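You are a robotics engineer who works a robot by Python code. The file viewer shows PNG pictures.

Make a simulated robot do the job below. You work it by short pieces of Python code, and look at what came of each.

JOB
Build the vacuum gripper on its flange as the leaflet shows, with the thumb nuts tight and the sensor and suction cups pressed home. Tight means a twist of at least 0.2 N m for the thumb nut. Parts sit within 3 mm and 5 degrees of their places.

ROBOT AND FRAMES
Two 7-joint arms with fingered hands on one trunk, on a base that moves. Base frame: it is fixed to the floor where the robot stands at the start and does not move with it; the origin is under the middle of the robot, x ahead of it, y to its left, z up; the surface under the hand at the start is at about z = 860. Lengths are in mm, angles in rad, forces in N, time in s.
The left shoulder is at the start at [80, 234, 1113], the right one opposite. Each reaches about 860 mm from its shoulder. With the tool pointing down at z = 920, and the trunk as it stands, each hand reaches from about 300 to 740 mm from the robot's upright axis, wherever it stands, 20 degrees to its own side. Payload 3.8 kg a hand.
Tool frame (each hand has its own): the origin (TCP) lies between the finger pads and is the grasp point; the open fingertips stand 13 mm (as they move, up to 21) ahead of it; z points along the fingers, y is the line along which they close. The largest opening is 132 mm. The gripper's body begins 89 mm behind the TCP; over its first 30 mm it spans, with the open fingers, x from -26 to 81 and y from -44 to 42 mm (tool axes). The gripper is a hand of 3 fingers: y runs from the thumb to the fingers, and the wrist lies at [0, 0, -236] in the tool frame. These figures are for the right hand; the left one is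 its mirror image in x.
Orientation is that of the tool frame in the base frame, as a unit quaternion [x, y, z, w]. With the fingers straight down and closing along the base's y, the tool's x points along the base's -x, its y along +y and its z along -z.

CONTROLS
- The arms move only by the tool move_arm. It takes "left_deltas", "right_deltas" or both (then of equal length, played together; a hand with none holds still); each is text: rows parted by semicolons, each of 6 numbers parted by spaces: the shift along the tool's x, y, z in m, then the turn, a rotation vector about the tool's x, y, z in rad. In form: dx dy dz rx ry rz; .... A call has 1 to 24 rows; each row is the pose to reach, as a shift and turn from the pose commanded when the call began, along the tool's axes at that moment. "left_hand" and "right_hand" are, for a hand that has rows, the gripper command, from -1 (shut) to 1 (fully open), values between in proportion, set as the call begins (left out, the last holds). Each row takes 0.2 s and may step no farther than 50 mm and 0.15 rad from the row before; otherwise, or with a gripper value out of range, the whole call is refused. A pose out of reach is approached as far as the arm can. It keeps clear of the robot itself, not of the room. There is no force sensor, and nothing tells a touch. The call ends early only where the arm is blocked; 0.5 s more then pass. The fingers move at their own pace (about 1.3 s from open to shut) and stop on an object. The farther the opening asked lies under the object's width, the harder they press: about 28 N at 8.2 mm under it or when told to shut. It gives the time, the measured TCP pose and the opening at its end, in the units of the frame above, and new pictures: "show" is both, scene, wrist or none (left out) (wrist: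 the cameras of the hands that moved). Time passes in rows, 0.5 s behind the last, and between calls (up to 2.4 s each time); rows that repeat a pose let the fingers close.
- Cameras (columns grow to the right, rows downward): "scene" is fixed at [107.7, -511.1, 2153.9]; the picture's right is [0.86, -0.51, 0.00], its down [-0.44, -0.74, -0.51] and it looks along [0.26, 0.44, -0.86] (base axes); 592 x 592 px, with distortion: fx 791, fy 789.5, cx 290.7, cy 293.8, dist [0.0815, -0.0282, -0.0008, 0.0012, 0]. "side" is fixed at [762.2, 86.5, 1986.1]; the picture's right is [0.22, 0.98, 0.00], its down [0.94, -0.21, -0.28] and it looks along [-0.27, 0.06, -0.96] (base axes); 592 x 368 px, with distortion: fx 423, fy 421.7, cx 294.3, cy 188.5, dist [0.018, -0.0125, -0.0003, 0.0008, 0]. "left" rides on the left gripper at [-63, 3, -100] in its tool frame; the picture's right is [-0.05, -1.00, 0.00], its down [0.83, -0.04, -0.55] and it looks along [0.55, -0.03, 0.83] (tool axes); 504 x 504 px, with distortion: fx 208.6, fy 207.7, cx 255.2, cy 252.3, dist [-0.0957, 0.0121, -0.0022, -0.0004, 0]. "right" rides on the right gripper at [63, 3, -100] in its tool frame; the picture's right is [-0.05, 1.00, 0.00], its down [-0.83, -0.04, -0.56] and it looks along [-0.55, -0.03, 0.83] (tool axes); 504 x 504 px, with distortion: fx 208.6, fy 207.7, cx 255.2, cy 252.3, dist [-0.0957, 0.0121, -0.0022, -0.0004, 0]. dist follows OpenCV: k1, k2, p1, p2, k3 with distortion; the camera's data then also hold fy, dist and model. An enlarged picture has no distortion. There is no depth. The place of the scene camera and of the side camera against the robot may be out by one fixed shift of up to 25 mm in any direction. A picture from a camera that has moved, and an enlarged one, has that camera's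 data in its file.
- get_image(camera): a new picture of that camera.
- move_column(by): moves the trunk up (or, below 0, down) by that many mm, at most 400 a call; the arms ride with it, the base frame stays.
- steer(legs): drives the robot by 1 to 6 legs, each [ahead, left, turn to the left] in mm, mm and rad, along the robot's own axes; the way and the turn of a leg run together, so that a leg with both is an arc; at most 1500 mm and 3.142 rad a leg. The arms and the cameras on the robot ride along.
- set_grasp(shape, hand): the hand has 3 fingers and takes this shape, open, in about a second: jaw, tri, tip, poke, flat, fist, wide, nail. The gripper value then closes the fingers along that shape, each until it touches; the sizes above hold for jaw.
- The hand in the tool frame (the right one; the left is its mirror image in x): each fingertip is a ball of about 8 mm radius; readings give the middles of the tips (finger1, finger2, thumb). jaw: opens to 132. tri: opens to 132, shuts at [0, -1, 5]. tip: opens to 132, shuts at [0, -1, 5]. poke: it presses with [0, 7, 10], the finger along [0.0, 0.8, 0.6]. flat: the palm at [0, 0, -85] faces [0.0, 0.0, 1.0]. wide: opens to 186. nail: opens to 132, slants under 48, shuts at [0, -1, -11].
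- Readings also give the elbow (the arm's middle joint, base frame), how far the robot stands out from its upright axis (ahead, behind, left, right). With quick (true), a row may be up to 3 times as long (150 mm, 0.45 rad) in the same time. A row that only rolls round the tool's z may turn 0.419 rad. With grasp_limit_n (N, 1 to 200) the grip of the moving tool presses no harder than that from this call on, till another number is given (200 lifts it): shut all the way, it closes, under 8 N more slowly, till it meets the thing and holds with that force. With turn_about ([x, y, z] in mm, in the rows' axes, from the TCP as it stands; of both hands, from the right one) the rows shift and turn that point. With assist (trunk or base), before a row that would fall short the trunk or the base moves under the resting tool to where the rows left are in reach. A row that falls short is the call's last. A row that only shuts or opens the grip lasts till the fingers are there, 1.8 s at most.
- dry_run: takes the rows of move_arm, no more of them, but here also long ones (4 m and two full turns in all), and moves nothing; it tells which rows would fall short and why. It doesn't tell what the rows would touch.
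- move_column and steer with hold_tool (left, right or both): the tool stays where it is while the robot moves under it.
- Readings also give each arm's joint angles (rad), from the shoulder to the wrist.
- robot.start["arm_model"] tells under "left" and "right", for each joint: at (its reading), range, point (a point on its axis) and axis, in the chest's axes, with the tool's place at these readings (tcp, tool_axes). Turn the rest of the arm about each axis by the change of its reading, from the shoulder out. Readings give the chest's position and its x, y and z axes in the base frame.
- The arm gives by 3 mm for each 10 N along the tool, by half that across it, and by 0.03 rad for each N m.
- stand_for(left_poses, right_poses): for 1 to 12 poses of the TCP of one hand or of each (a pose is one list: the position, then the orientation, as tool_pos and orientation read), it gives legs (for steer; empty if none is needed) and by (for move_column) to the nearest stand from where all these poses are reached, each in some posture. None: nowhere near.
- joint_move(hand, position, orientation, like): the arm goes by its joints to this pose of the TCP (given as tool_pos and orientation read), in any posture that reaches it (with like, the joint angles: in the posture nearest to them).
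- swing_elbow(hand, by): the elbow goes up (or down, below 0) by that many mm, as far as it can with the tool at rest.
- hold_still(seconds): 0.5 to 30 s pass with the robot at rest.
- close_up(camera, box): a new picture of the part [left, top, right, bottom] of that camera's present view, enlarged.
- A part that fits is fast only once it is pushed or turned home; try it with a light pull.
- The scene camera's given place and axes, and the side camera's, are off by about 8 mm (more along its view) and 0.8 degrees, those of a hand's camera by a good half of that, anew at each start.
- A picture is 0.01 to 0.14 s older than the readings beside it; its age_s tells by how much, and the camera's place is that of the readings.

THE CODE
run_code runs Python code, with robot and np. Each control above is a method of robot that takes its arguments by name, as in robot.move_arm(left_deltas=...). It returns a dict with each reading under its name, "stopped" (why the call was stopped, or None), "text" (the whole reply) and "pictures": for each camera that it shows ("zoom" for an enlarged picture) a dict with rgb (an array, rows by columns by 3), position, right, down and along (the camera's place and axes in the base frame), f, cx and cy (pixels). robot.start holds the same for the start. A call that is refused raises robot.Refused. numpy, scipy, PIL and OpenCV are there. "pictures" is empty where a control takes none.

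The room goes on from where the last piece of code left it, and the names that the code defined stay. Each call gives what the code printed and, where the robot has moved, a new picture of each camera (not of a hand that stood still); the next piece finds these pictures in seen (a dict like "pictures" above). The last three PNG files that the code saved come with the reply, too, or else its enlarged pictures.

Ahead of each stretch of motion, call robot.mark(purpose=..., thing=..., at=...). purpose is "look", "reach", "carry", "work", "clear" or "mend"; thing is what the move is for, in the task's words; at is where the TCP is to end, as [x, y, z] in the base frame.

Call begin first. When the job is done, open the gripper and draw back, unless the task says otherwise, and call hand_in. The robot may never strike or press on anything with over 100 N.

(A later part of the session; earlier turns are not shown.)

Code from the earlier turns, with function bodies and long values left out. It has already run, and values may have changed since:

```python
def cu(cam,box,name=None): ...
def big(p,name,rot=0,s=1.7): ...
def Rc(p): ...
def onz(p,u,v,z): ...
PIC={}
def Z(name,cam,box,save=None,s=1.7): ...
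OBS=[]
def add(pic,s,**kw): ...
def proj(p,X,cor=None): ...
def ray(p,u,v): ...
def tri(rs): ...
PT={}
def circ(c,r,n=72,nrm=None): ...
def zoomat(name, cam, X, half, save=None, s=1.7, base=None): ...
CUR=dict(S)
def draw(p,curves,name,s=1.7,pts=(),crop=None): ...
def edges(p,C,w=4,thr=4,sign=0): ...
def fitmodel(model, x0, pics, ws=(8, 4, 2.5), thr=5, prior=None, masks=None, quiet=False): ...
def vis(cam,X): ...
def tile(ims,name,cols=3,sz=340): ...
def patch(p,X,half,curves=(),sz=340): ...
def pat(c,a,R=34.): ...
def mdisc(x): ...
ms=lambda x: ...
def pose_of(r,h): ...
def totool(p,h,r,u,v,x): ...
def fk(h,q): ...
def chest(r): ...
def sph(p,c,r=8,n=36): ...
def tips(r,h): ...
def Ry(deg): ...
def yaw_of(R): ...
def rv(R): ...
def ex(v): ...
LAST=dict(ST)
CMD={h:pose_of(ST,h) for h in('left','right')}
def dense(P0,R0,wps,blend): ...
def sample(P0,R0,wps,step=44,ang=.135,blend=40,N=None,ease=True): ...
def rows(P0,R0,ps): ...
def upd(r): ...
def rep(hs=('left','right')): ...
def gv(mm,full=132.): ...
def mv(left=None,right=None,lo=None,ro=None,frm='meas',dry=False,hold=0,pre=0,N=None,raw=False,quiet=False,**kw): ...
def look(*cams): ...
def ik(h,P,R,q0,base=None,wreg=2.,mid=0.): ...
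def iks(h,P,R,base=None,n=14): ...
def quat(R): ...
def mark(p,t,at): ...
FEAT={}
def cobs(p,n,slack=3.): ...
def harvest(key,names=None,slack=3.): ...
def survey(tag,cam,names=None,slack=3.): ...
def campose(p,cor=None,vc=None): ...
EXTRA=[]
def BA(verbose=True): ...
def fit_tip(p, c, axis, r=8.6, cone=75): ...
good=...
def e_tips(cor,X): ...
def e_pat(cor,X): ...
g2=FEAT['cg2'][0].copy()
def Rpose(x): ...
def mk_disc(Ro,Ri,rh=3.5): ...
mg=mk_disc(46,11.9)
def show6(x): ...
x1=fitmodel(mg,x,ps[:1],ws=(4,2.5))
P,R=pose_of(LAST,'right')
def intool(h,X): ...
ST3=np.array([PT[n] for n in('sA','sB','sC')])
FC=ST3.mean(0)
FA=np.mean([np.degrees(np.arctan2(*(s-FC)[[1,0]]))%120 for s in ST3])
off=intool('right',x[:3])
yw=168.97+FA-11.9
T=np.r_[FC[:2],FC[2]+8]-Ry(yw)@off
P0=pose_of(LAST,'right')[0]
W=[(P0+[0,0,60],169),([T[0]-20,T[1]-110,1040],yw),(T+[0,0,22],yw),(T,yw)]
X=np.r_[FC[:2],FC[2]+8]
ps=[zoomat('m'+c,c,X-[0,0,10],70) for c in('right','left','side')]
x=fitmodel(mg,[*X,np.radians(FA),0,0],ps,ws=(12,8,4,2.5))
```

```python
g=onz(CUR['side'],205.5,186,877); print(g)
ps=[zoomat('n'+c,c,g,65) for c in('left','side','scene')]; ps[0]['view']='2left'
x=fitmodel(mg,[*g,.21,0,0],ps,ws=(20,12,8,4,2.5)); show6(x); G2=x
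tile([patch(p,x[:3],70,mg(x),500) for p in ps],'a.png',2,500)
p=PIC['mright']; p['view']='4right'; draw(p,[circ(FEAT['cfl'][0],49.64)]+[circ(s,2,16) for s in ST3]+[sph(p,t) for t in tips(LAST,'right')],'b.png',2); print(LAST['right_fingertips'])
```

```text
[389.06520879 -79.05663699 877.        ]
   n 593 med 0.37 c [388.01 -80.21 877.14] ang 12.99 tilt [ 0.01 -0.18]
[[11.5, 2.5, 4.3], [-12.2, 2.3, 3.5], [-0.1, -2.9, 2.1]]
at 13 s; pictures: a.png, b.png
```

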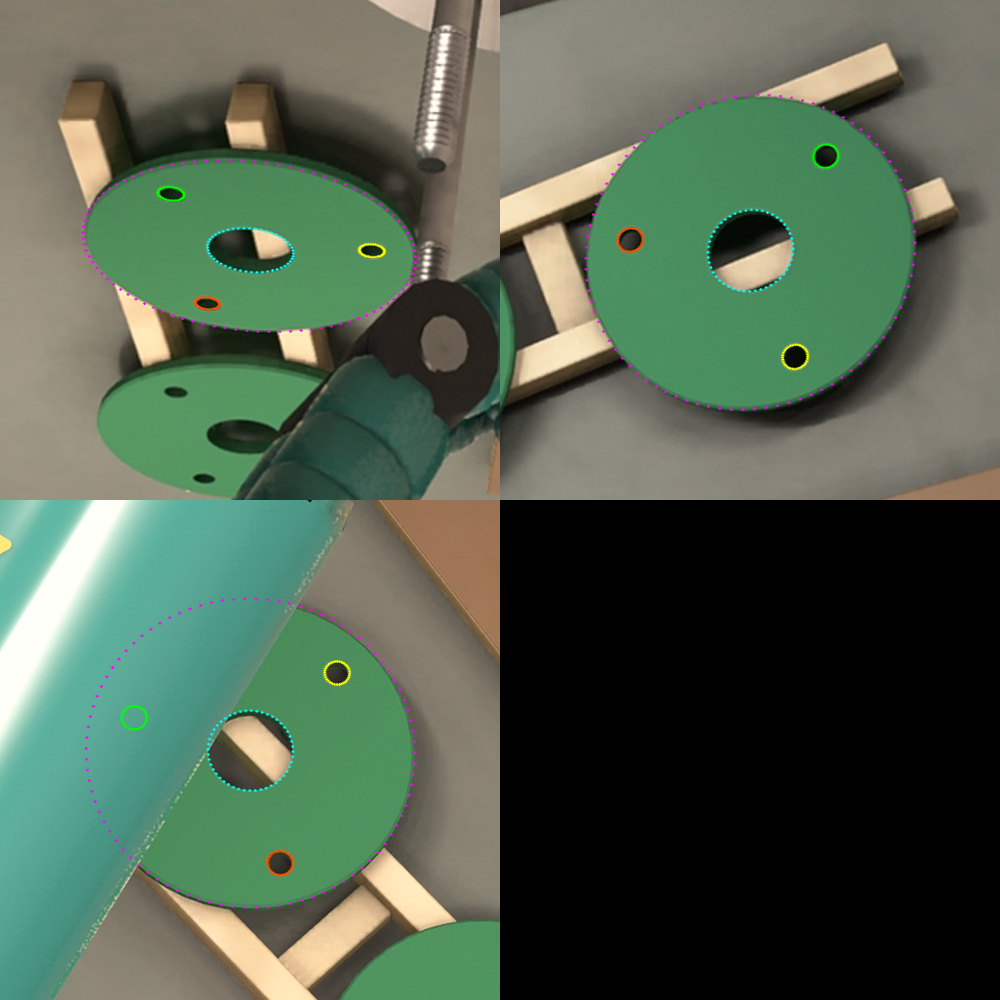

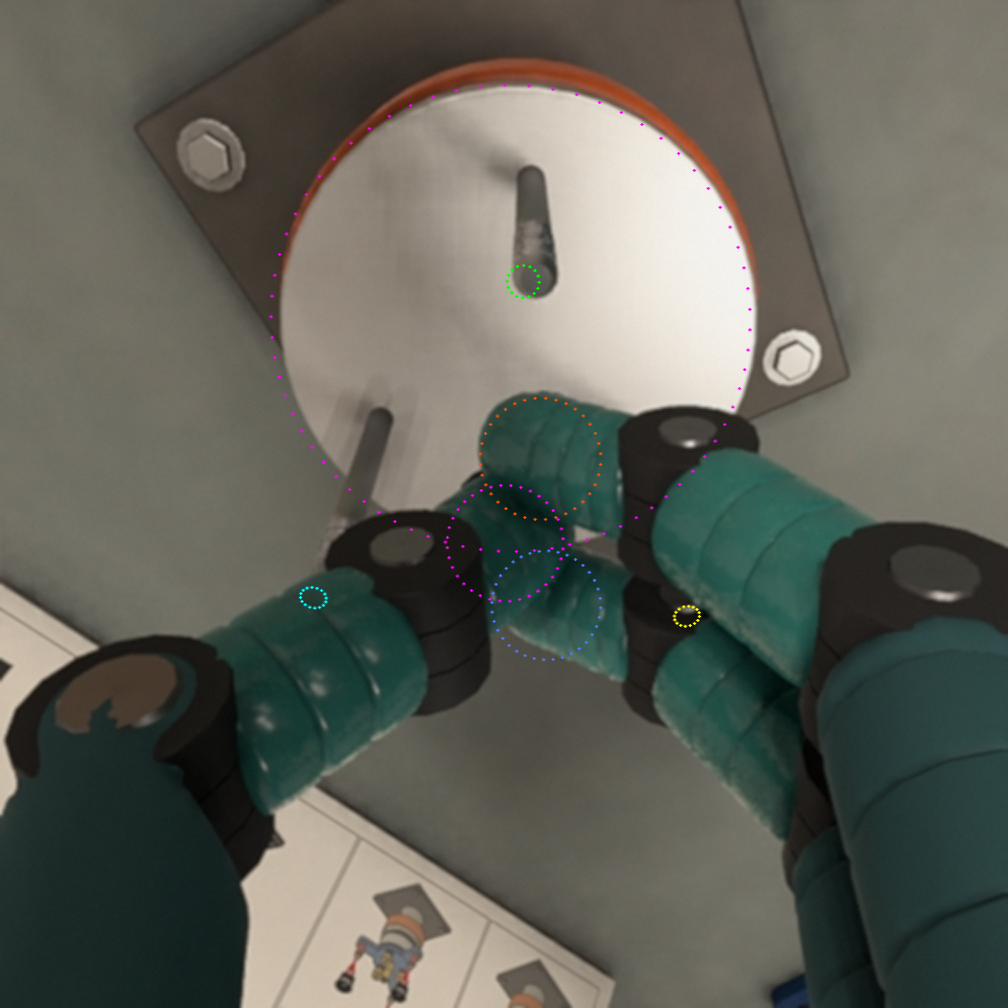

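```python
OBS[:]=[o for o in OBS if not(o[0]=='R0f' and o[1]=='sB')]
for n in('cg2','cg20','cg21','cg22'): FEAT.pop(n)
add('mright',2,sC=(535,279),bMM=(794,361),bPM=(206,158)); add('L0f',1.7,bPM=(634,132)); add('D2f',2,bMM=(251,345),bMP=(767,195),bPM=(405,1e4),bPP=(935,691))
OBS[:]=[o for o in OBS if o[3]<2000]
print(harvest('mright',['cfl'])); 
survey('4','right',['cnut1','csl2','csl1','cfl'])
def e_tips(cor,X):
    r=[]
    for key,T,uv in good:
        p=PIC[key]; sc=p['f']/np.linalg.norm(T-p['position']); r.append((proj(p,T,cor)[0]-uv)/sc/1.1)
    return np.concatenate(r)
EXTRA[:]=[e_tips,e_pat]; BA()
pD=PIC['nside']; s=500/140/(pD['f']/np.linalg.norm(G2[:3]-pD['position']))
p=zoomat('a','side',G2[:3]+[20,0,0],90); draw(p,[np.array([[x,y,869.5] for x in range(440,480,10) for y in range(-120,-20,10)])],'a.png',2,pts=[[460,-60,869.5]])
```

```text
[]
4 right ['cnut1']
scene [-7.7 -0.5 13.5] [-0.26  0.47  0.26] sd [1.6 1.6 1.2]
side [ 4.5 -2.2  6.9] [-0.1   0.25  0.71] sd [1.2 1.4 1. ]
left [-0.3  0.1 -2.3] [ 0.02 -0.02 -0.01] sd [0.5 0.5 0.6]
right [-0.1 -2.   0.1] [ 0.05 -0.22 -0.04] sd [0.4 0.4 0.5]
   0left [ 0.09  0.28 -0.03] [0.01 0.   0.  ]
   0right [-0.75  0.42 -0.53] [ 0.05  0.04 -0.  ]
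   1right [-0.4  -0.01  0.78] [ 0.01  0.01 -0.03]
   2right [0.68 0.07 0.69] [ 0.   -0.04 -0.01]
   2left [ 0.06 -0.3   0.23] [-0.01 -0.01  0.  ]
   4right [-0.71  0.14 -0.75] [-0.04  0.03  0.04]
rms 1.92 153
  res ('mright', 'bMM') [-10.3 -30.6]
cupA [720.2  -2.2 899.7]; cupB [725.  -77.2 900.6]; cupC [ 730.9 -152.   900.5]; sens [621.3 -24.1 907.5]; p1 [297.2 600.  903.2]; p2 [354.3 473.8 903.2]; p0 [362.3 553.3 886.3]; sA [ 471.7  180.2 1003.8]; sB [ 418.2  204.8 1003.7]; sC [ 423.6  146.2 1003.9]; bMM [383.8 112.2 871.7]; bMP [372.5 231.2 871.9]; cnut1 [557.3   1.7 885.5]; cnut2 [583.4 -95.8 885.7]; cnut3 [652.1 -96.7 885.4]; cw1 [492.8 -77.5 873.9]; cw2 [ 501.4 -124.7  873.9]; cw3 [ 654.2 -192.   873.8]; csl1 [516.4 -30.6 890.7]; csl2 [563.  -42.9 891.8]; ccupA [720.5  -2.4 904.7]; ccupB [725.9 -77.  904.7]; ccupC [ 731.5 -151.7  904.7]; cstrn [ 575.6 -167.8  877.6]; cfilt [ 521.9 -205.6  884.7]; cg1 [ 394.4 -194.   877.1]; cg10 [ 427.5 -186.8  877.1]; cg2 [369.1 -76.9 877. ]; cg20 [402.3 -69.7 877. ]; cg21 [346.2 -51.7 877. ]; cg22 [ 358.6 -109.2  877.2]; cfl [437.8 176.8 938.4]; cg11 [ 371.5 -168.9  877.2]; cg12 [ 383.9 -226.3  877.2]; cbody0 [613.9 712.3 888.1]; csp0 [365.7 587.1 870.9]; csp1 [331.4 539.3 871. ]; csp2 [390.  533.5 870.9]; p3 [434.3 586.4 903. ]; bPM [503.3 122.9 872.1]
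at 13 s; pictures: a.png
```

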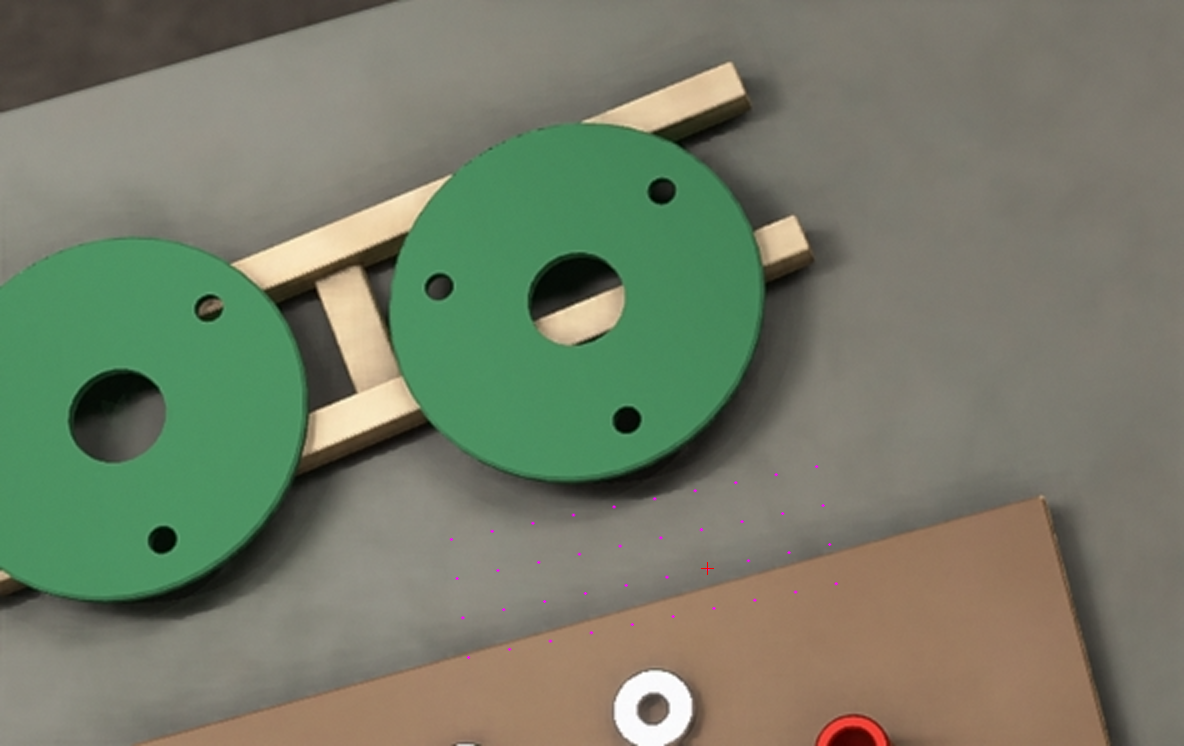

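```python
OBS[:]=[(o[0],'bMP',*o[2:]) if o[:2]==('mright','bMM') else o for o in OBS]; BA(False)
P=np.r_[G2[:2]-8*np.array([np.cos(.21),np.sin(.21)]),875.5]; P0=pose_of(LAST,'right')[0]
mark('mend','gasket',P)
r=mv(right=[(P0+[0,0,30],162),([P[0]+20,P[1]+120,1030],175),(P+[0,0,70],187),(P+[0,0,14],187)],ro=gv(118),step=40)
look('right','left'); g=G2[:3]
ps=[zoomat('a','right',g,75),zoomat('b','left',g,75)]; ps[1]['view']='2left'
x=fitmodel(mg,G2,ps[:1],ws=(12,8,4,2.5)); show6(x); print(intool('right',x[:3]),LAST['right_fingertips'])
tile([patch(p,g,80,mg(G2)+[sph(p,t) for t in tips(LAST,'right')],500) for p in ps],'a.png',2,500)
```

```text
scene [-7.7 -0.8 13.3] [-0.26  0.47  0.27] sd [1.6 1.6 1.2]
side [ 4.8 -2.2  6.7] [-0.1   0.26  0.71] sd [1.2 1.4 1. ]
left [-0.3  0.1 -2.4] [ 0.03 -0.03 -0.01] sd [0.5 0.5 0.6]
right [-0.2 -1.9 -0. ] [ 0.08 -0.21 -0.05] sd [0.4 0.4 0.5]
rms 0.52 153
  res ('R0f', 'sC') [-0.5  2.5]
right [380.6 -81.5 888.5] yaw 187.06 tilt [0.24 0.1 ] open 116.5 jaw q [ 1.99  0.99 -1.44  2.18 -1.48  1.4   1.49]
t 15.5 stopped None
   n 229 med 0.37 c [388.69 -81.84 876.58] ang 13.05 tilt [-0.65 -0.18]
[ 1.34762293 -7.93401696 11.95103801] [[12.5, 67.1, 4.8], [-12.5, 67.5, 5.4], [-0.2, -68.7, 4.3]]
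at 16 s; pictures: scene, right, side, a.png
```

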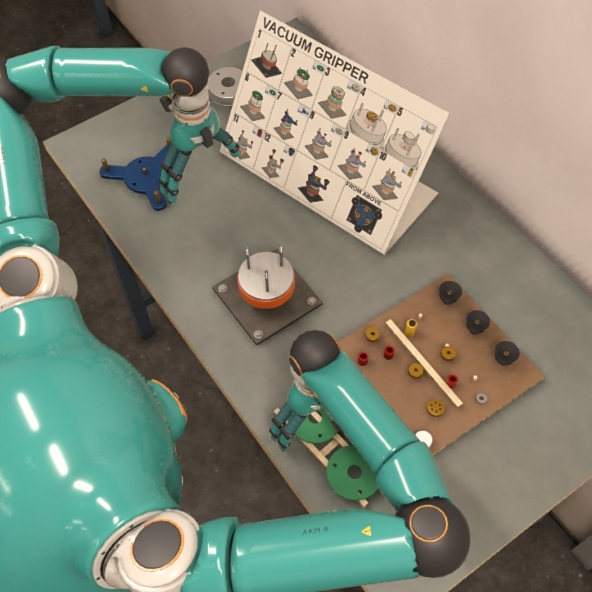

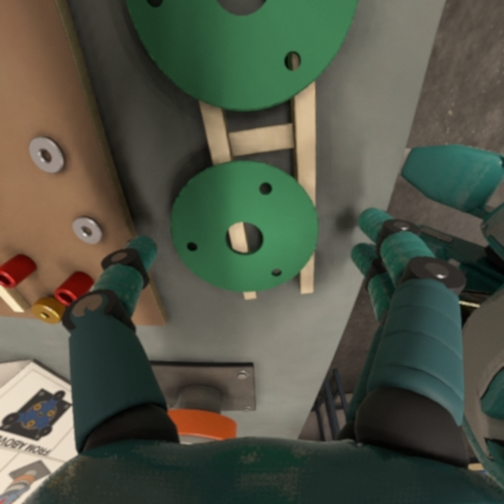

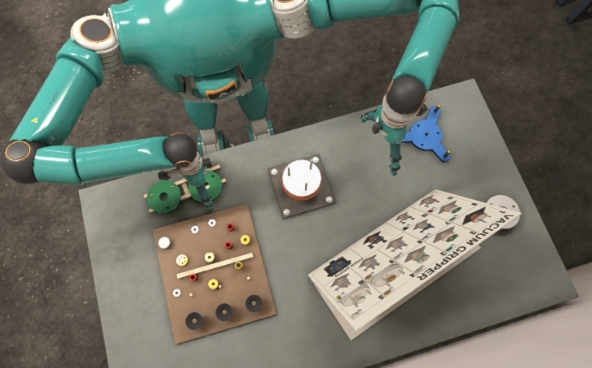

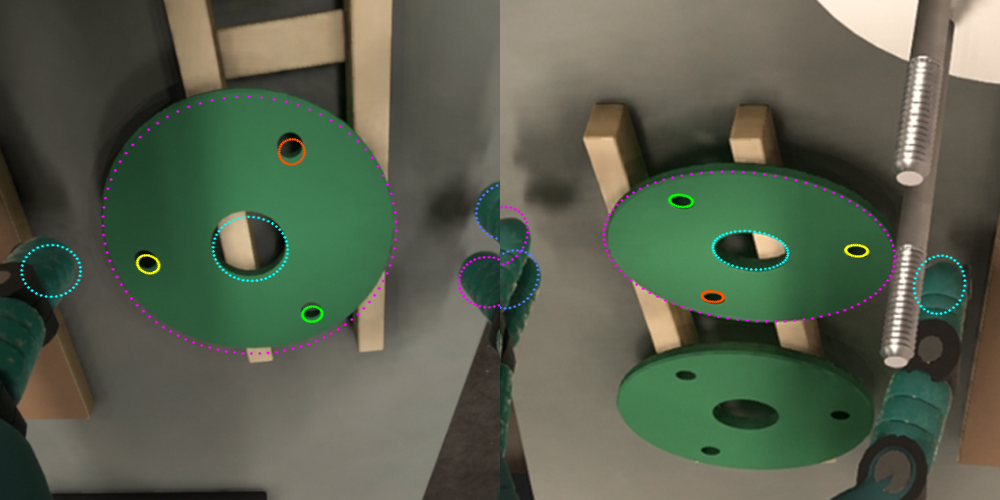

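```python
r=mv(right=[(P+[0.3,-.5,0],187)],step=8)
r=mv(right=[CMD['right']],frm='cmd',raw=True,ro=gv(84),grasp_limit_n=8); print(LAST['right_fingertips']); look('right','left')
g=np.r_[P[:2],877]
ps=[zoomat('a','right',g,75),zoomat('b','left',g,75),zoomat('c','scene',g,75)]; ps[1]['view']='2left'
x=fitmodel(mg,[*g,*G2[3:]],ps[1:],ws=(20,12,8,4,2.5)); show6(x)
x1=fitmodel(mg,x,ps[:1],ws=(12,8,4,2.5)); show6(x1); print(intool('right',x[:3]),intool('right',x1[:3]))
big(ps[0],'a.png');big(ps[1],'b.png')
```

```text
right [381.6 -83.7 875.2] yaw 186.97 tilt [0.24 0.1 ] open 116.5 jaw q [ 1.96  0.99 -1.46  2.18 -1.51  1.38  1.49]
t 16.3 stopped None
right [381.8 -83.8 875.4] yaw 186.97 tilt [0.24 0.1 ] open 81.9 jaw q [ 1.96  0.99 -1.46  2.18 -1.51  1.38  1.49]
t 17.8 stopped None
[[11.5, 46.9, 5.0], [-12.4, 47.3, 4.7], [-0.1, -54.1, 3.8]]
   n 173 med 0.42 c [380.14 -80.1  878.63] ang 18.99 tilt [-0.74 -1.49]
   n 217 med 0.38 c [383.09 -81.06 876.59] ang 12.90 tilt [-1.54  1.74]
[-3.87913017  1.1895772  -3.22959941] [-2.56318559 -1.61573847 -1.18207559]
at 18 s; pictures: scene, right, side, a.png, b.png
```

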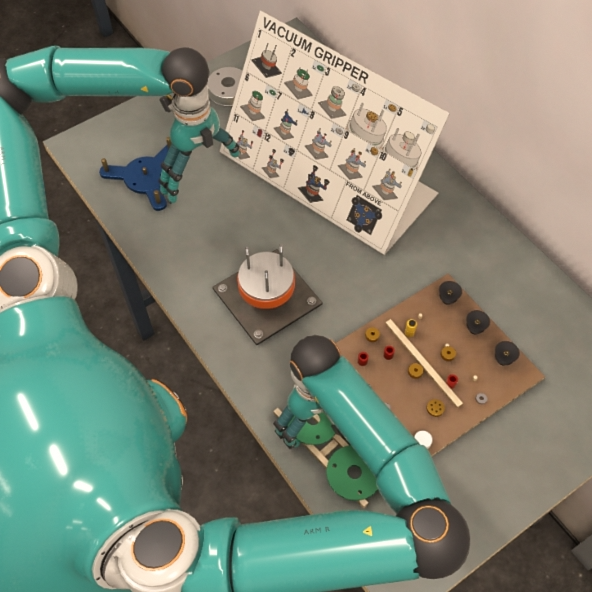

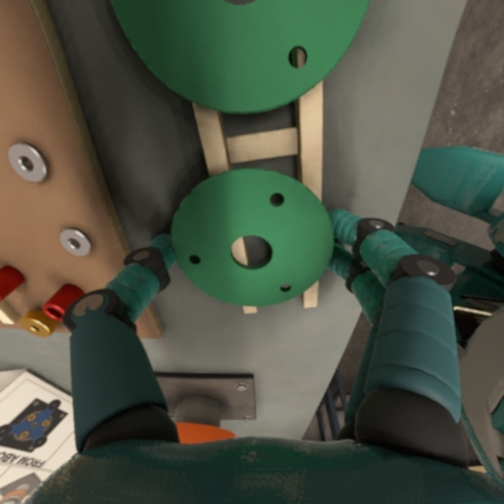

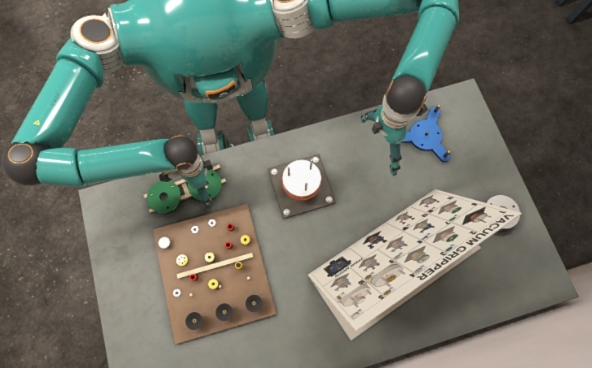

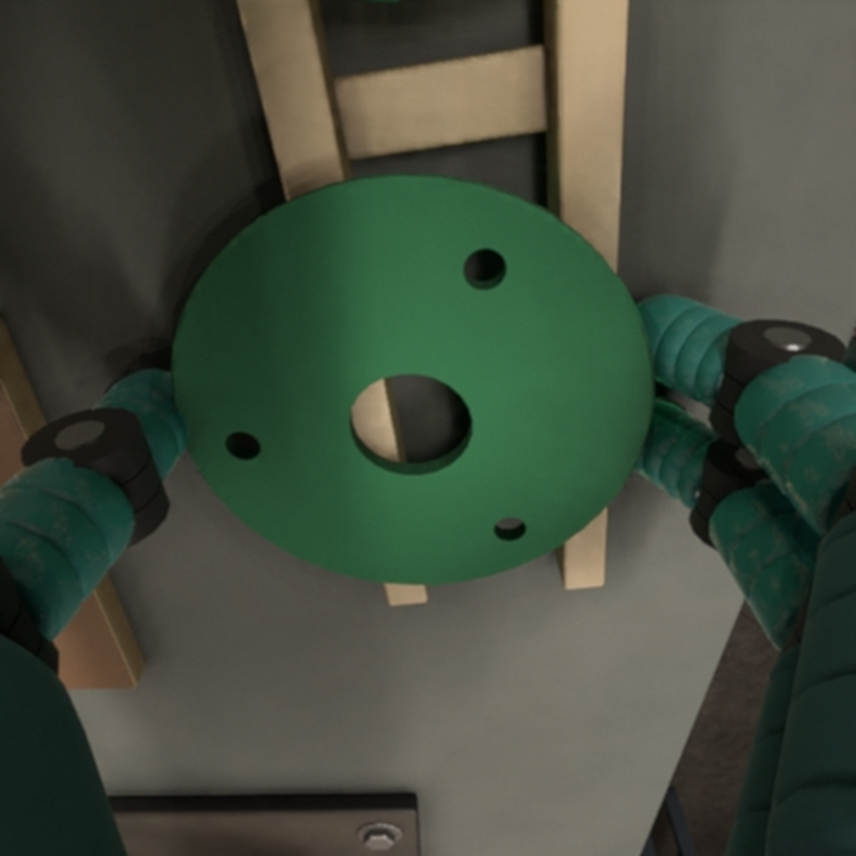

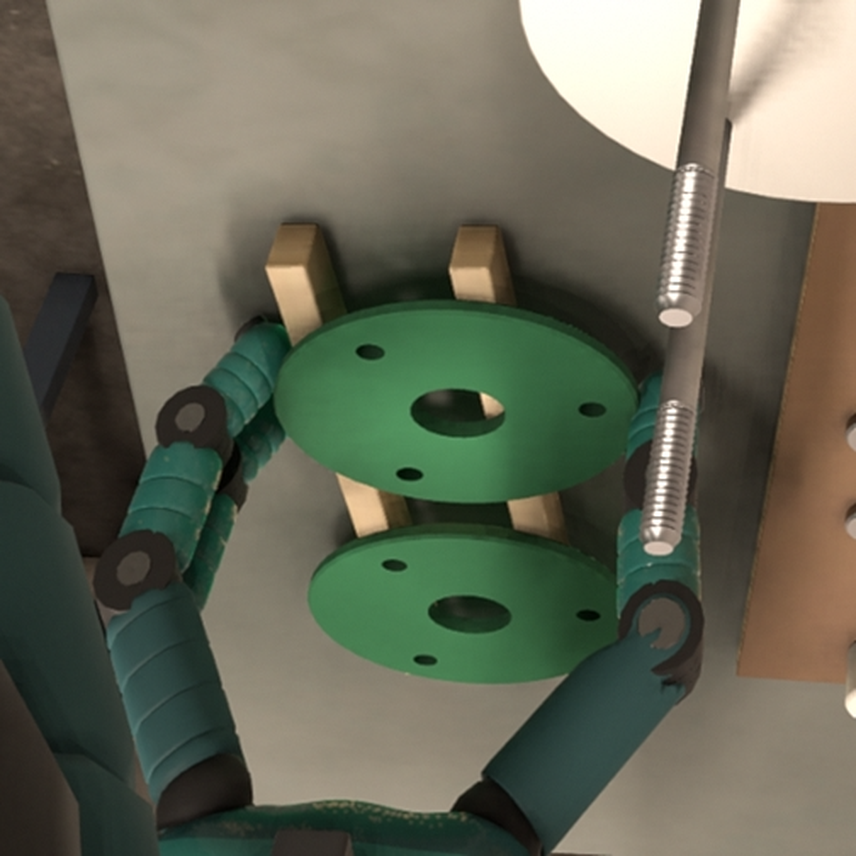

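```python
def hand_fit(h,model,xt,half=75,ws=(12,8,4,2.5),key='h',prior=None):
    # xt: (centre in tool, R in tool) guess -> fit in own camera
    P,R=pose_of(LAST,h); c=P+R@xt[0]; Rw=R@xt[1]; look(h); p=zoomat(key,h,c,half)
    a=np.arctan2(Rw[1,0],Rw[0,0]); t=rv(Rw@ex([0,0,-a]))
    x=fitmodel(model,[*c,a,t[0],t[1]],[p],ws=ws,prior=prior); show6(x)
    return x,p,(R.T@(x[:3]-P),R.T@Rpose(x))
def xt_of(h,x): P,R=pose_of(LAST,h); return R.T@(x[:3]-P),R.T@Rpose(x)
XT=xt_of('right',x1)
mark('carry','gasket',[FC[0],FC[1],1012])
P0=pose_of(LAST,'right')[0]
r=mv(right=[(P0+[0,0,30],None)],step=11)
x,p,XT=hand_fit('right',mg,XT); print(XT[0],LAST['right_fingertips']); draw(p,mg(x),'a.png'); zoomat('b','left',x[:3],75,'b.png');
```

```text
right [382.1 -84.3 904.9] yaw 187.06 tilt [-0.48 -0.19] open 81.6 jaw q [ 2.03  1.01 -1.44  2.17 -1.42  1.42  1.47]
t 19.1 stopped None
   n 218 med 0.3 c [384.23 -80.52 907.48] ang 12.54 tilt [-3.82  1.4 ]
[-3.48256731 -2.55703632 -2.60771814] [[11.5, 46.9, 5.0], [-12.4, 47.3, 4.7], [0.0, -55.7, 4.3]]
at 19 s; pictures: scene, right, side, a.png, b.png
```

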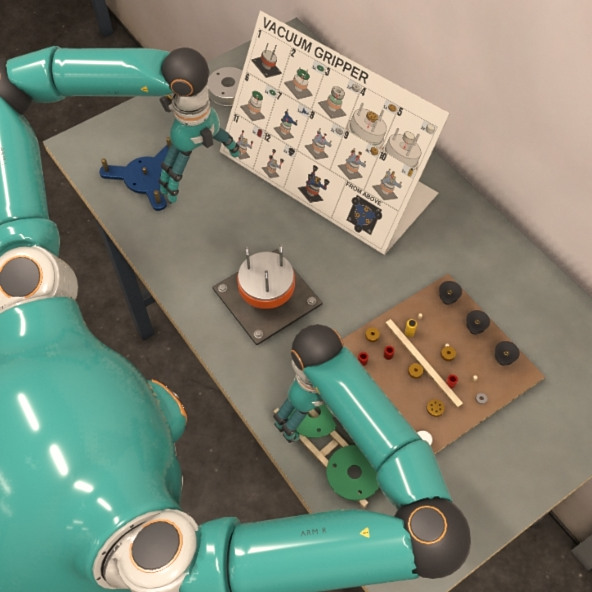

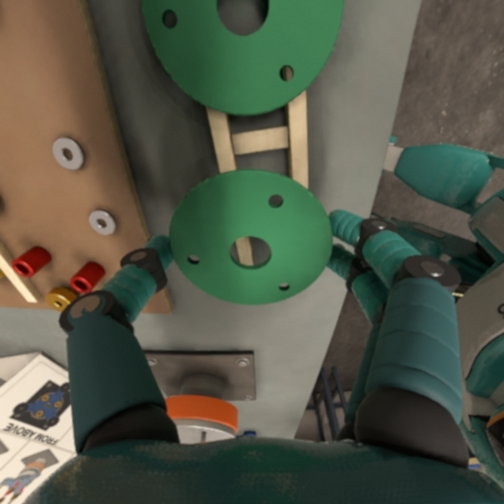

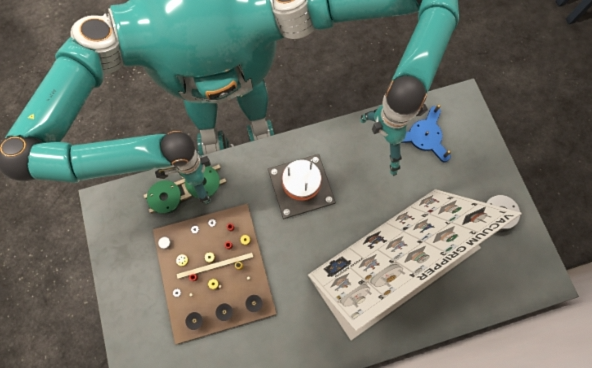

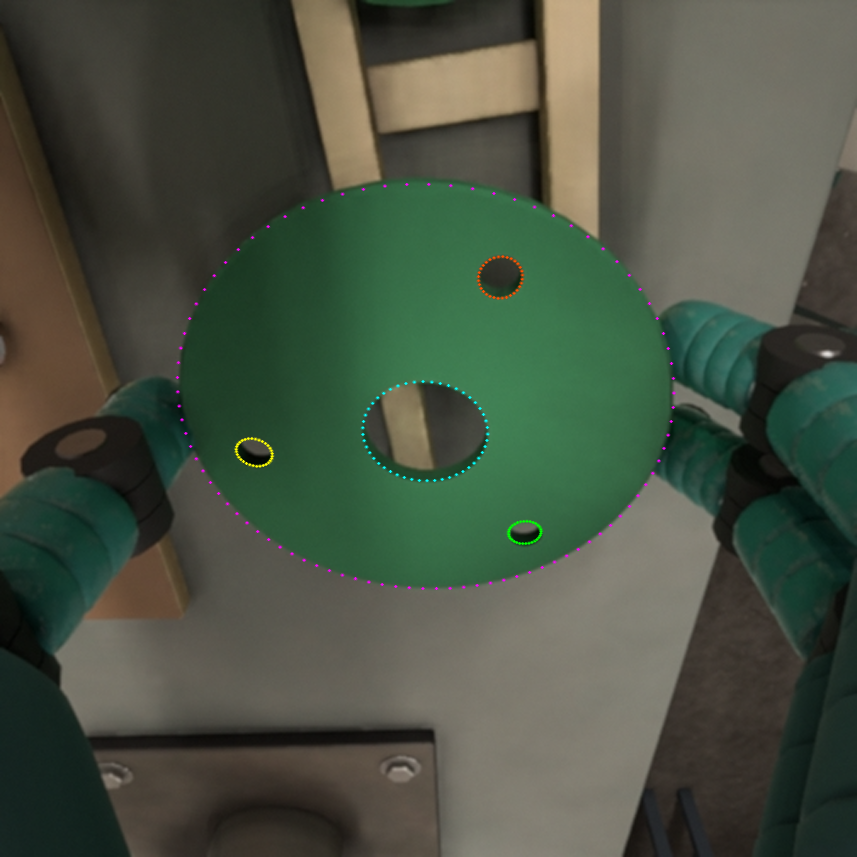

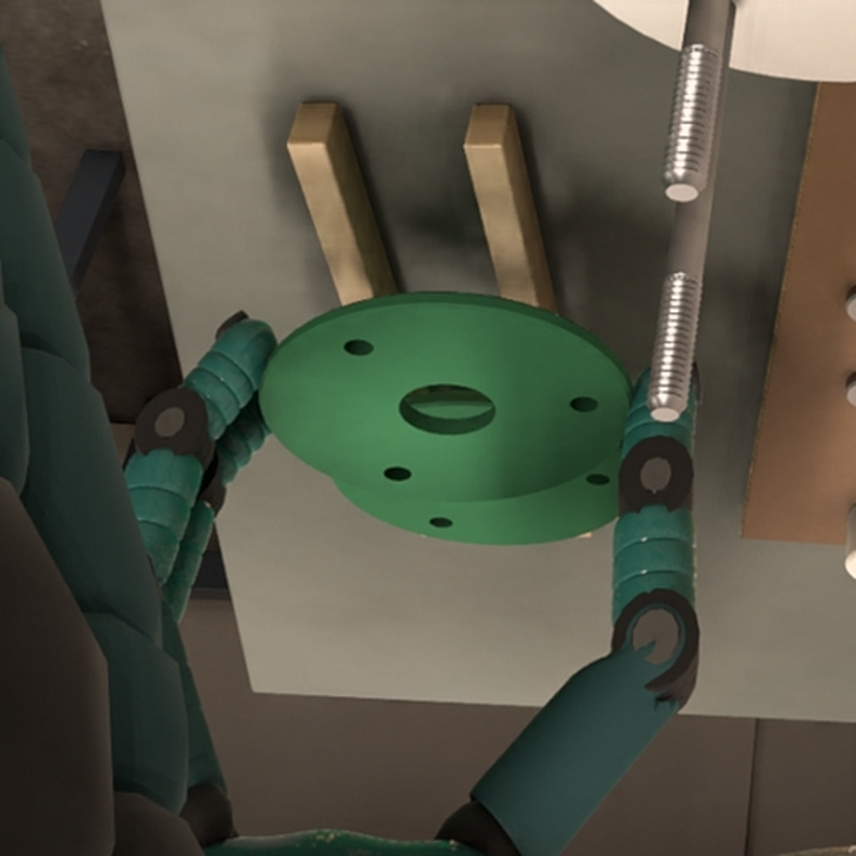

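```python
def tool_for(xt,c,ang):
    R=ex([0,0,np.radians(ang)])@xt[1].T; return np.array(c)-R@xt[0],R
ST3=np.array([PT[n] for n in('sA','sB','sC')]); FC=ST3.mean(0); FA=np.mean([np.degrees(np.arctan2(*(s-FC)[[1,0]]))%120 for s in ST3]); print(FC,FA)
T,RT=tool_for(XT,FC+[0,0,12],FA); P0,R0=pose_of(LAST,'right')
r=mv(right=[([P0[0]+10,P0[1]+50,1000],None),([T[0]-15,T[1]-90,1040],RT),(T+[0,0,16],RT),(T,RT)],step=32)
x1,p,XT2=hand_fit('right',mg,XT); print(XT2[0]); look('left')
ps=[zoomat('m'+c,c,x1[:3]-[0,0,10],70) for c in('left','side')]; ps[0]['view']='2left'
x=fitmodel(mg,x1,ps,ws=(12,8,4,2.5)); show6(x)
tile([patch(q,x[:3],65,mg(x)+[circ(s,2,16) for s in ST3],500) for q in [p]+ps],'a.png',2,500)
```

```text
[ 437.92270346  177.04563597 1003.95124107] 5.3073377649094935
right [ 433.6  175.4 1015. ] yaw 179.87 tilt [1.78 3.4 ] open 82.7 jaw q [ 2.35  0.28 -1.36  1.22 -1.25  1.55  1.46]
t 21.9 stopped None
   n 200 med 0.39 c [ 437.71  176.69 1016.53] ang 5.67 tilt [ 2.92 -0.49]
[-1.37896648 -4.15082573 -1.32166648]
   n 238 med 0.7 c [ 438.17  176.42 1016.33] ang 6.96 tilt [ 0.71 -0.33]
at 22 s; pictures: scene, right, side, a.png
```

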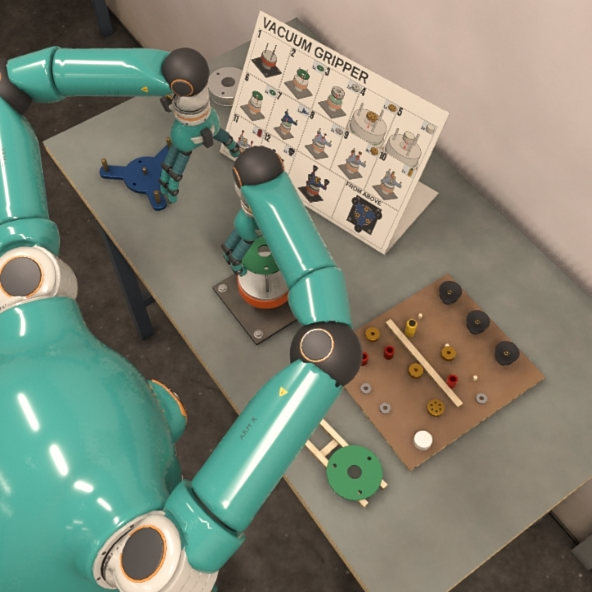

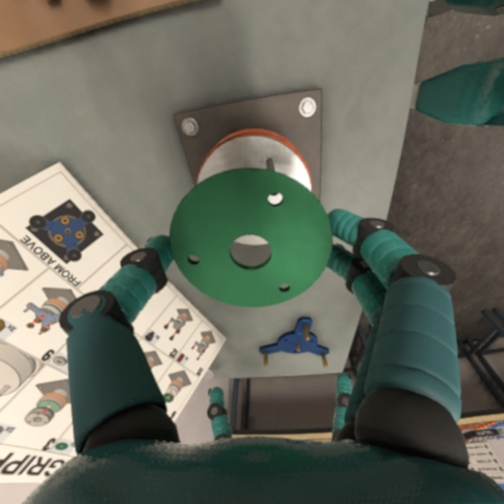

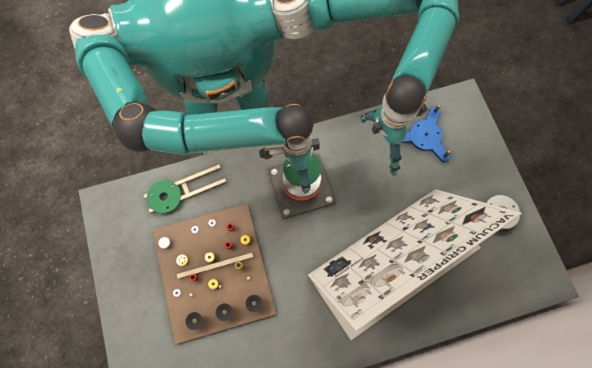

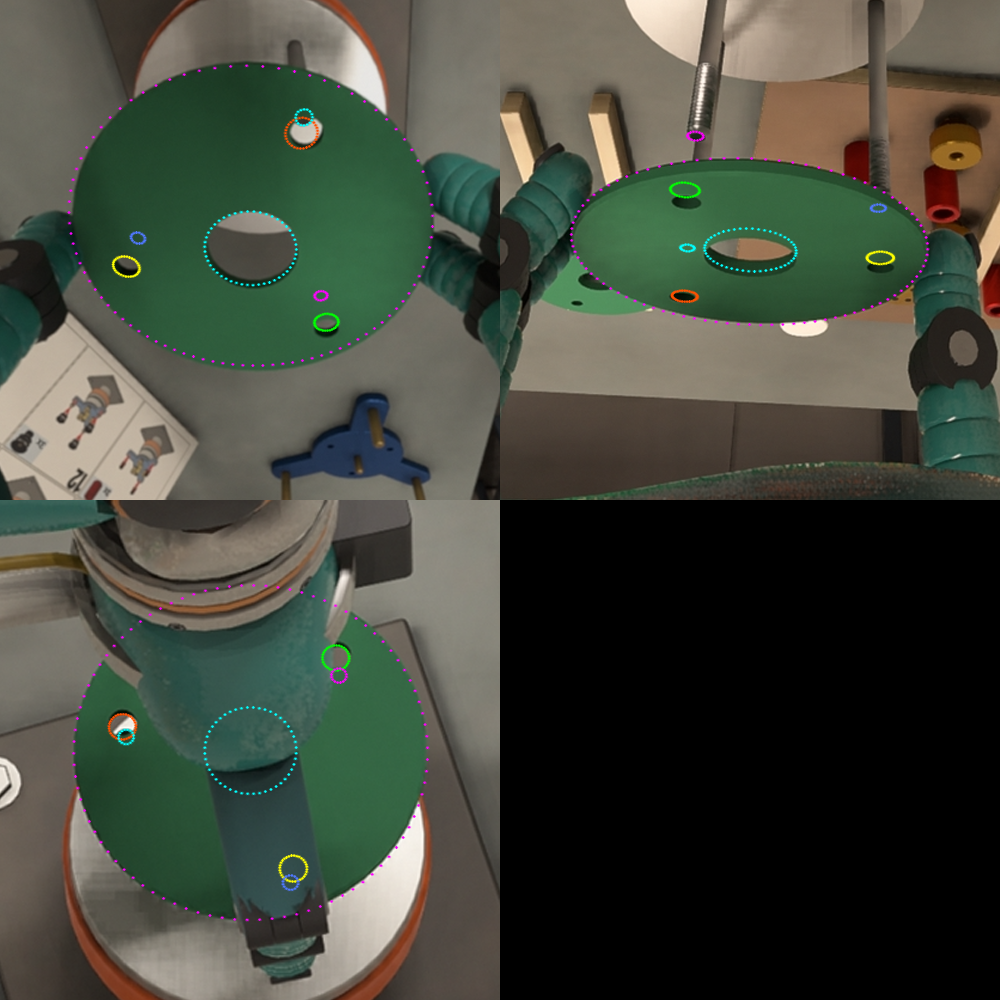

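```python
def far_mask(js=(0,)):
    def m(p,j,C):
        if j not in js: return np.ones(len(C),bool)
        o,_=campose(p); n=C-C.mean(0); return ((o-C)*n).sum(1)<0
    return m
x=fitmodel(mg,x1,ps,ws=(12,8,4,2.5),masks=far_mask()); show6(x)
xr=fitmodel(mg,x1,[p],ws=(4,2.5),masks=far_mask()); show6(xr)
xl=fitmodel(mg,x,ps[:1],ws=(4,2.5),masks=far_mask()); show6(xl)
print(np.array(pat([0,0,0],0))@Rpose(x).T+x[:3]-ST3)
tile([patch(q,x[:3],65,mg(x)+[circ(s,2,16) for s in ST3],500) for q in [p]+ps],'a.png',2,500)
```

```text
n 269 med 0.31 c [ 438.35  176.1  1017.95] ang 5.70 tilt [ 3.31 -0.4 ]
   n 191 med 0.38 c [ 437.72  176.78 1016.43] ang 5.69 tilt [ 2.94 -0.4 ]
   n 187 med 0.22 c [ 438.39  175.67 1017.77] ang 5.62 tilt [ 3.24 -0.35]
[[ 0.42574365 -0.71213539 14.45026489]
 [ 0.22688315 -1.10999005 15.53605231]
 [ 0.63102125 -1.00555618 12.02301068]]
at 22 s; pictures: a.png
```

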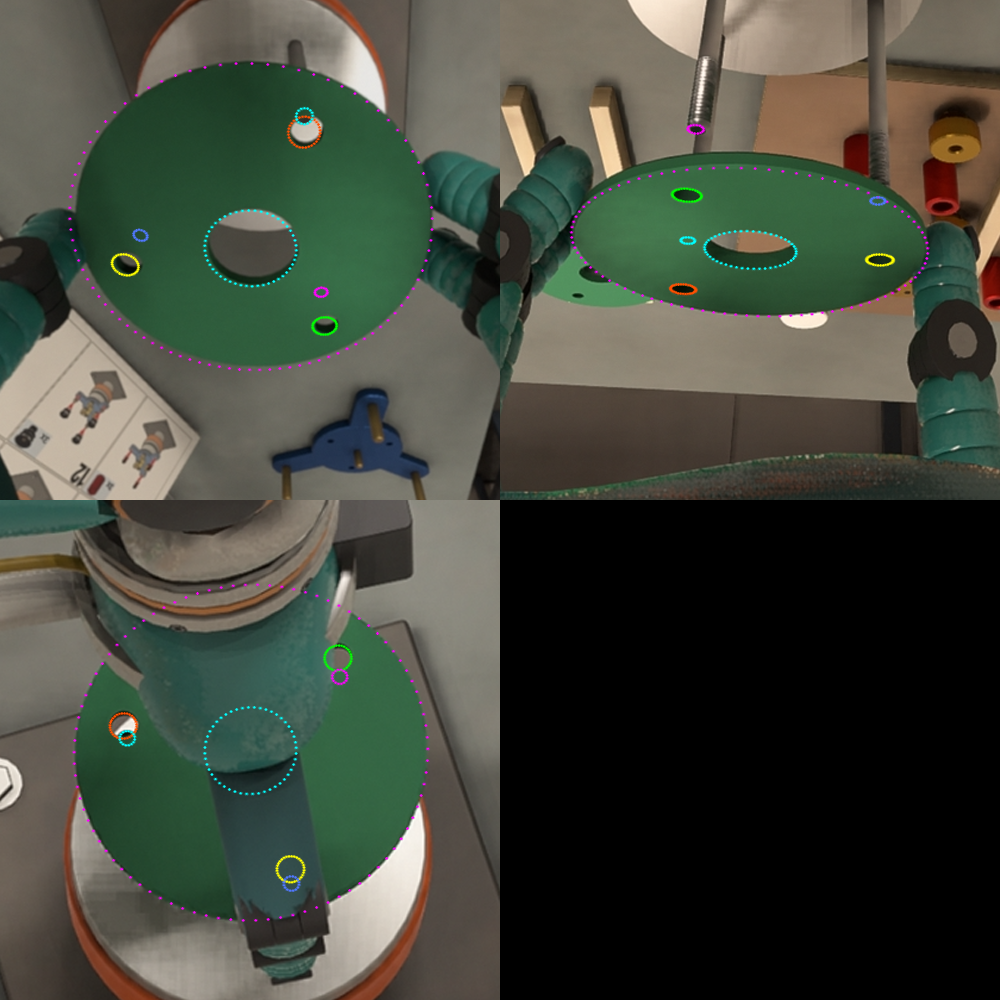

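```python
XT=xt_of('right',x); T,RT=tool_for(XT,FC+[0,0,6.3],FA)
r=mv(right=[(T,RT)],N=2)
def meas_disc(model,xt,h,cams,half=70,mask=far_mask(),ws=(8,4,2.5),views={}):
    P,R=pose_of(LAST,h); c=P+R@xt[0]; Rw=R@xt[1]; a=np.arctan2(Rw[1,0],Rw[0,0]); t=rv(Rw@ex([0,0,-a])); look(*cams)
    ps=[zoomat('m'+k,k,c-[0,0,8],half) for k in cams]
    for q in ps: q['view']=views.get(q['cam'])
    x=fitmodel(model,[*c,a,t[0],t[1]],ps,ws=ws,masks=mask); show6(x); return x,ps
x,ps=meas_disc(mg,XT,'right',('left','side'),views={'left':'2left'})
print(np.array(pat([0,0,0],0))@Rpose(x).T+x[:3]-ST3)
look('right'); ps.append(zoomat('a','right',x[:3],70))
tile([patch(q,x[:3],60,mg(x)+[circ(s,2,16) for s in ST3],500) for q in ps],'a.png',2,500)
```

```text
right [ 434.1  176.  1007.5] yaw 179.35 tilt [1.46 0.48] open 82.7 jaw q [ 2.35  0.24 -1.38  1.17 -1.24  1.58  1.45]
t 22.6 stopped None
   n 252 med 0.24 c [ 437.56  177.   1010.02] ang 5.05 tilt [ 0.33 -0.03]
[[-0.32204254 -0.19425516  6.11991236]
 [-0.23643942  0.05006587  6.29136179]
 [-0.51506975 -0.00447377  5.79072727]]
at 23 s; pictures: scene, right, side, a.png
```

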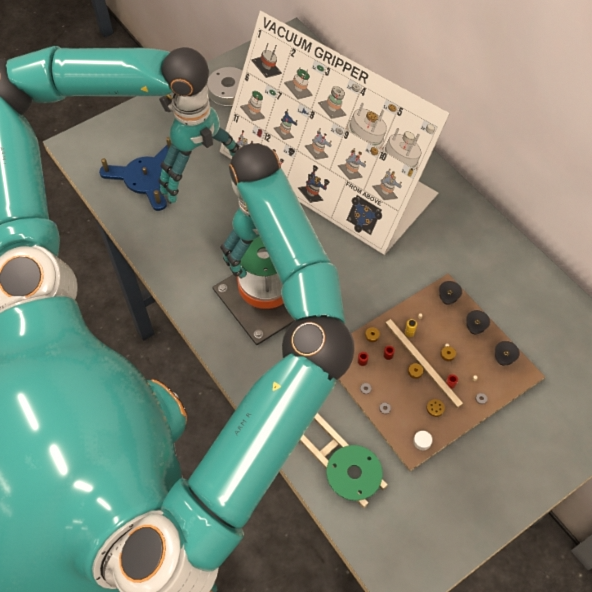

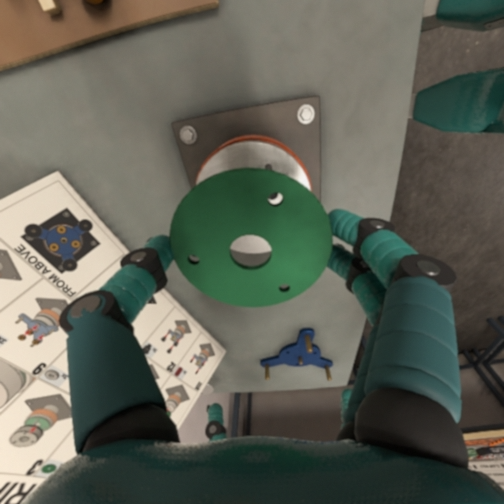

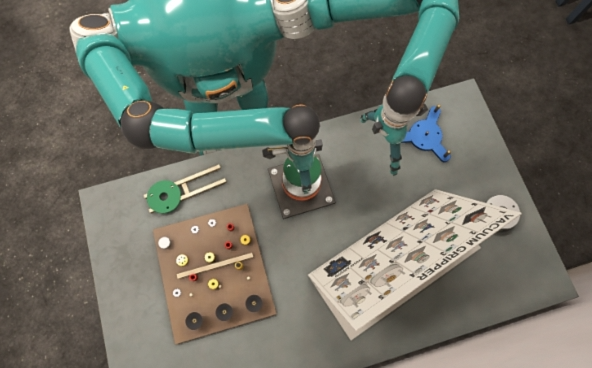

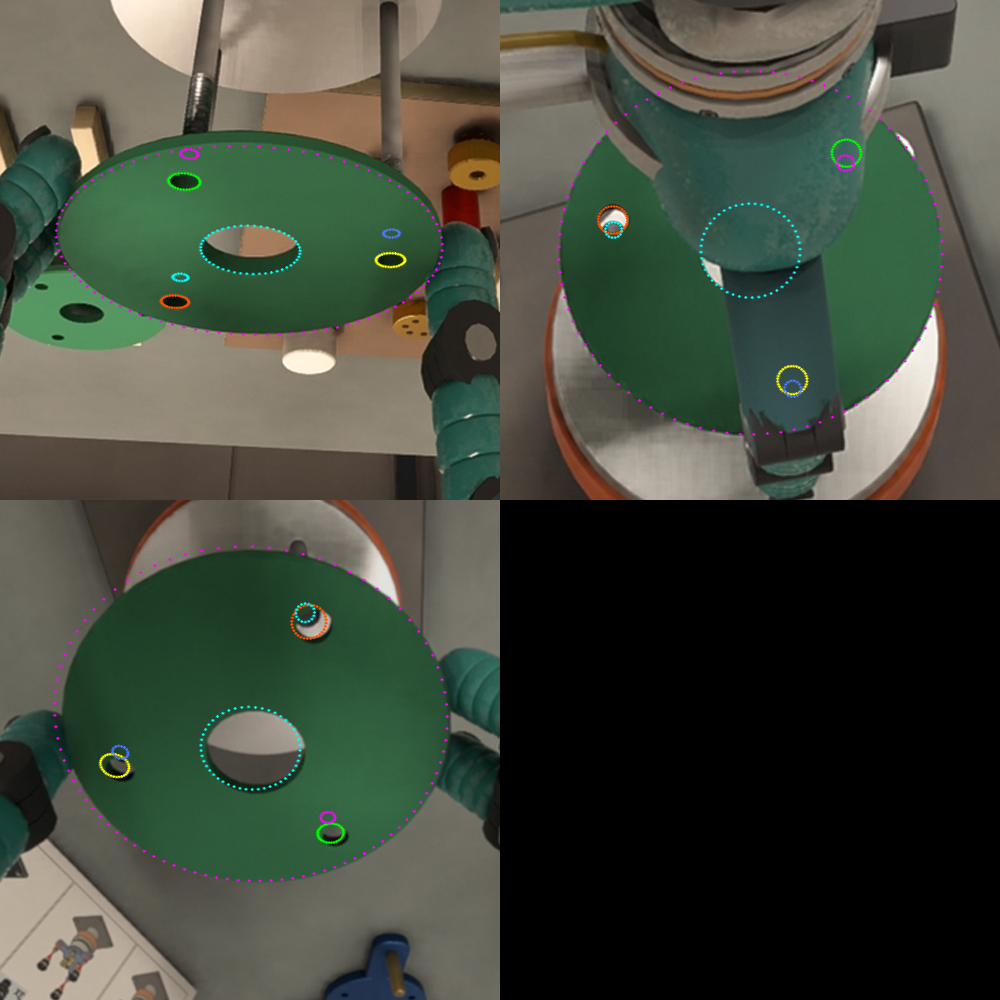

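```python
XT=xt_of('right',x); P0,R0=pose_of(LAST,'right')
mark('carry','gasket',[P0[0],P0[1],957])
r=mv(right=[(P0+[.3,0,-13],R0)],step=4.5)
x,ps=meas_disc(mg,XT,'right',('left','side'),views={'left':'2left'}); print(xt_of('right',x)[0],XT[0])
look('right'); ps.append(zoomat('a','right',x[:3],70))
tile([patch(q,x[:3],60,[],500) for q in ps],'a.png',2,500)
```

```text
right [434.6 174.8 994. ] yaw 179.51 tilt [1.22 0.24] open 82.2 jaw q [ 2.34  0.23 -1.39  1.17 -1.25  1.57  1.45]
t 23.5 stopped None
   n 245 med 0.35 c [437.81 176.68 997.43] ang 5.06 tilt [1.2  1.49]
[-1.92138715 -3.26346523 -3.35462762] [-1.05653793 -3.51611977 -2.42099834]
at 24 s; pictures: scene, right, side, a.png
```

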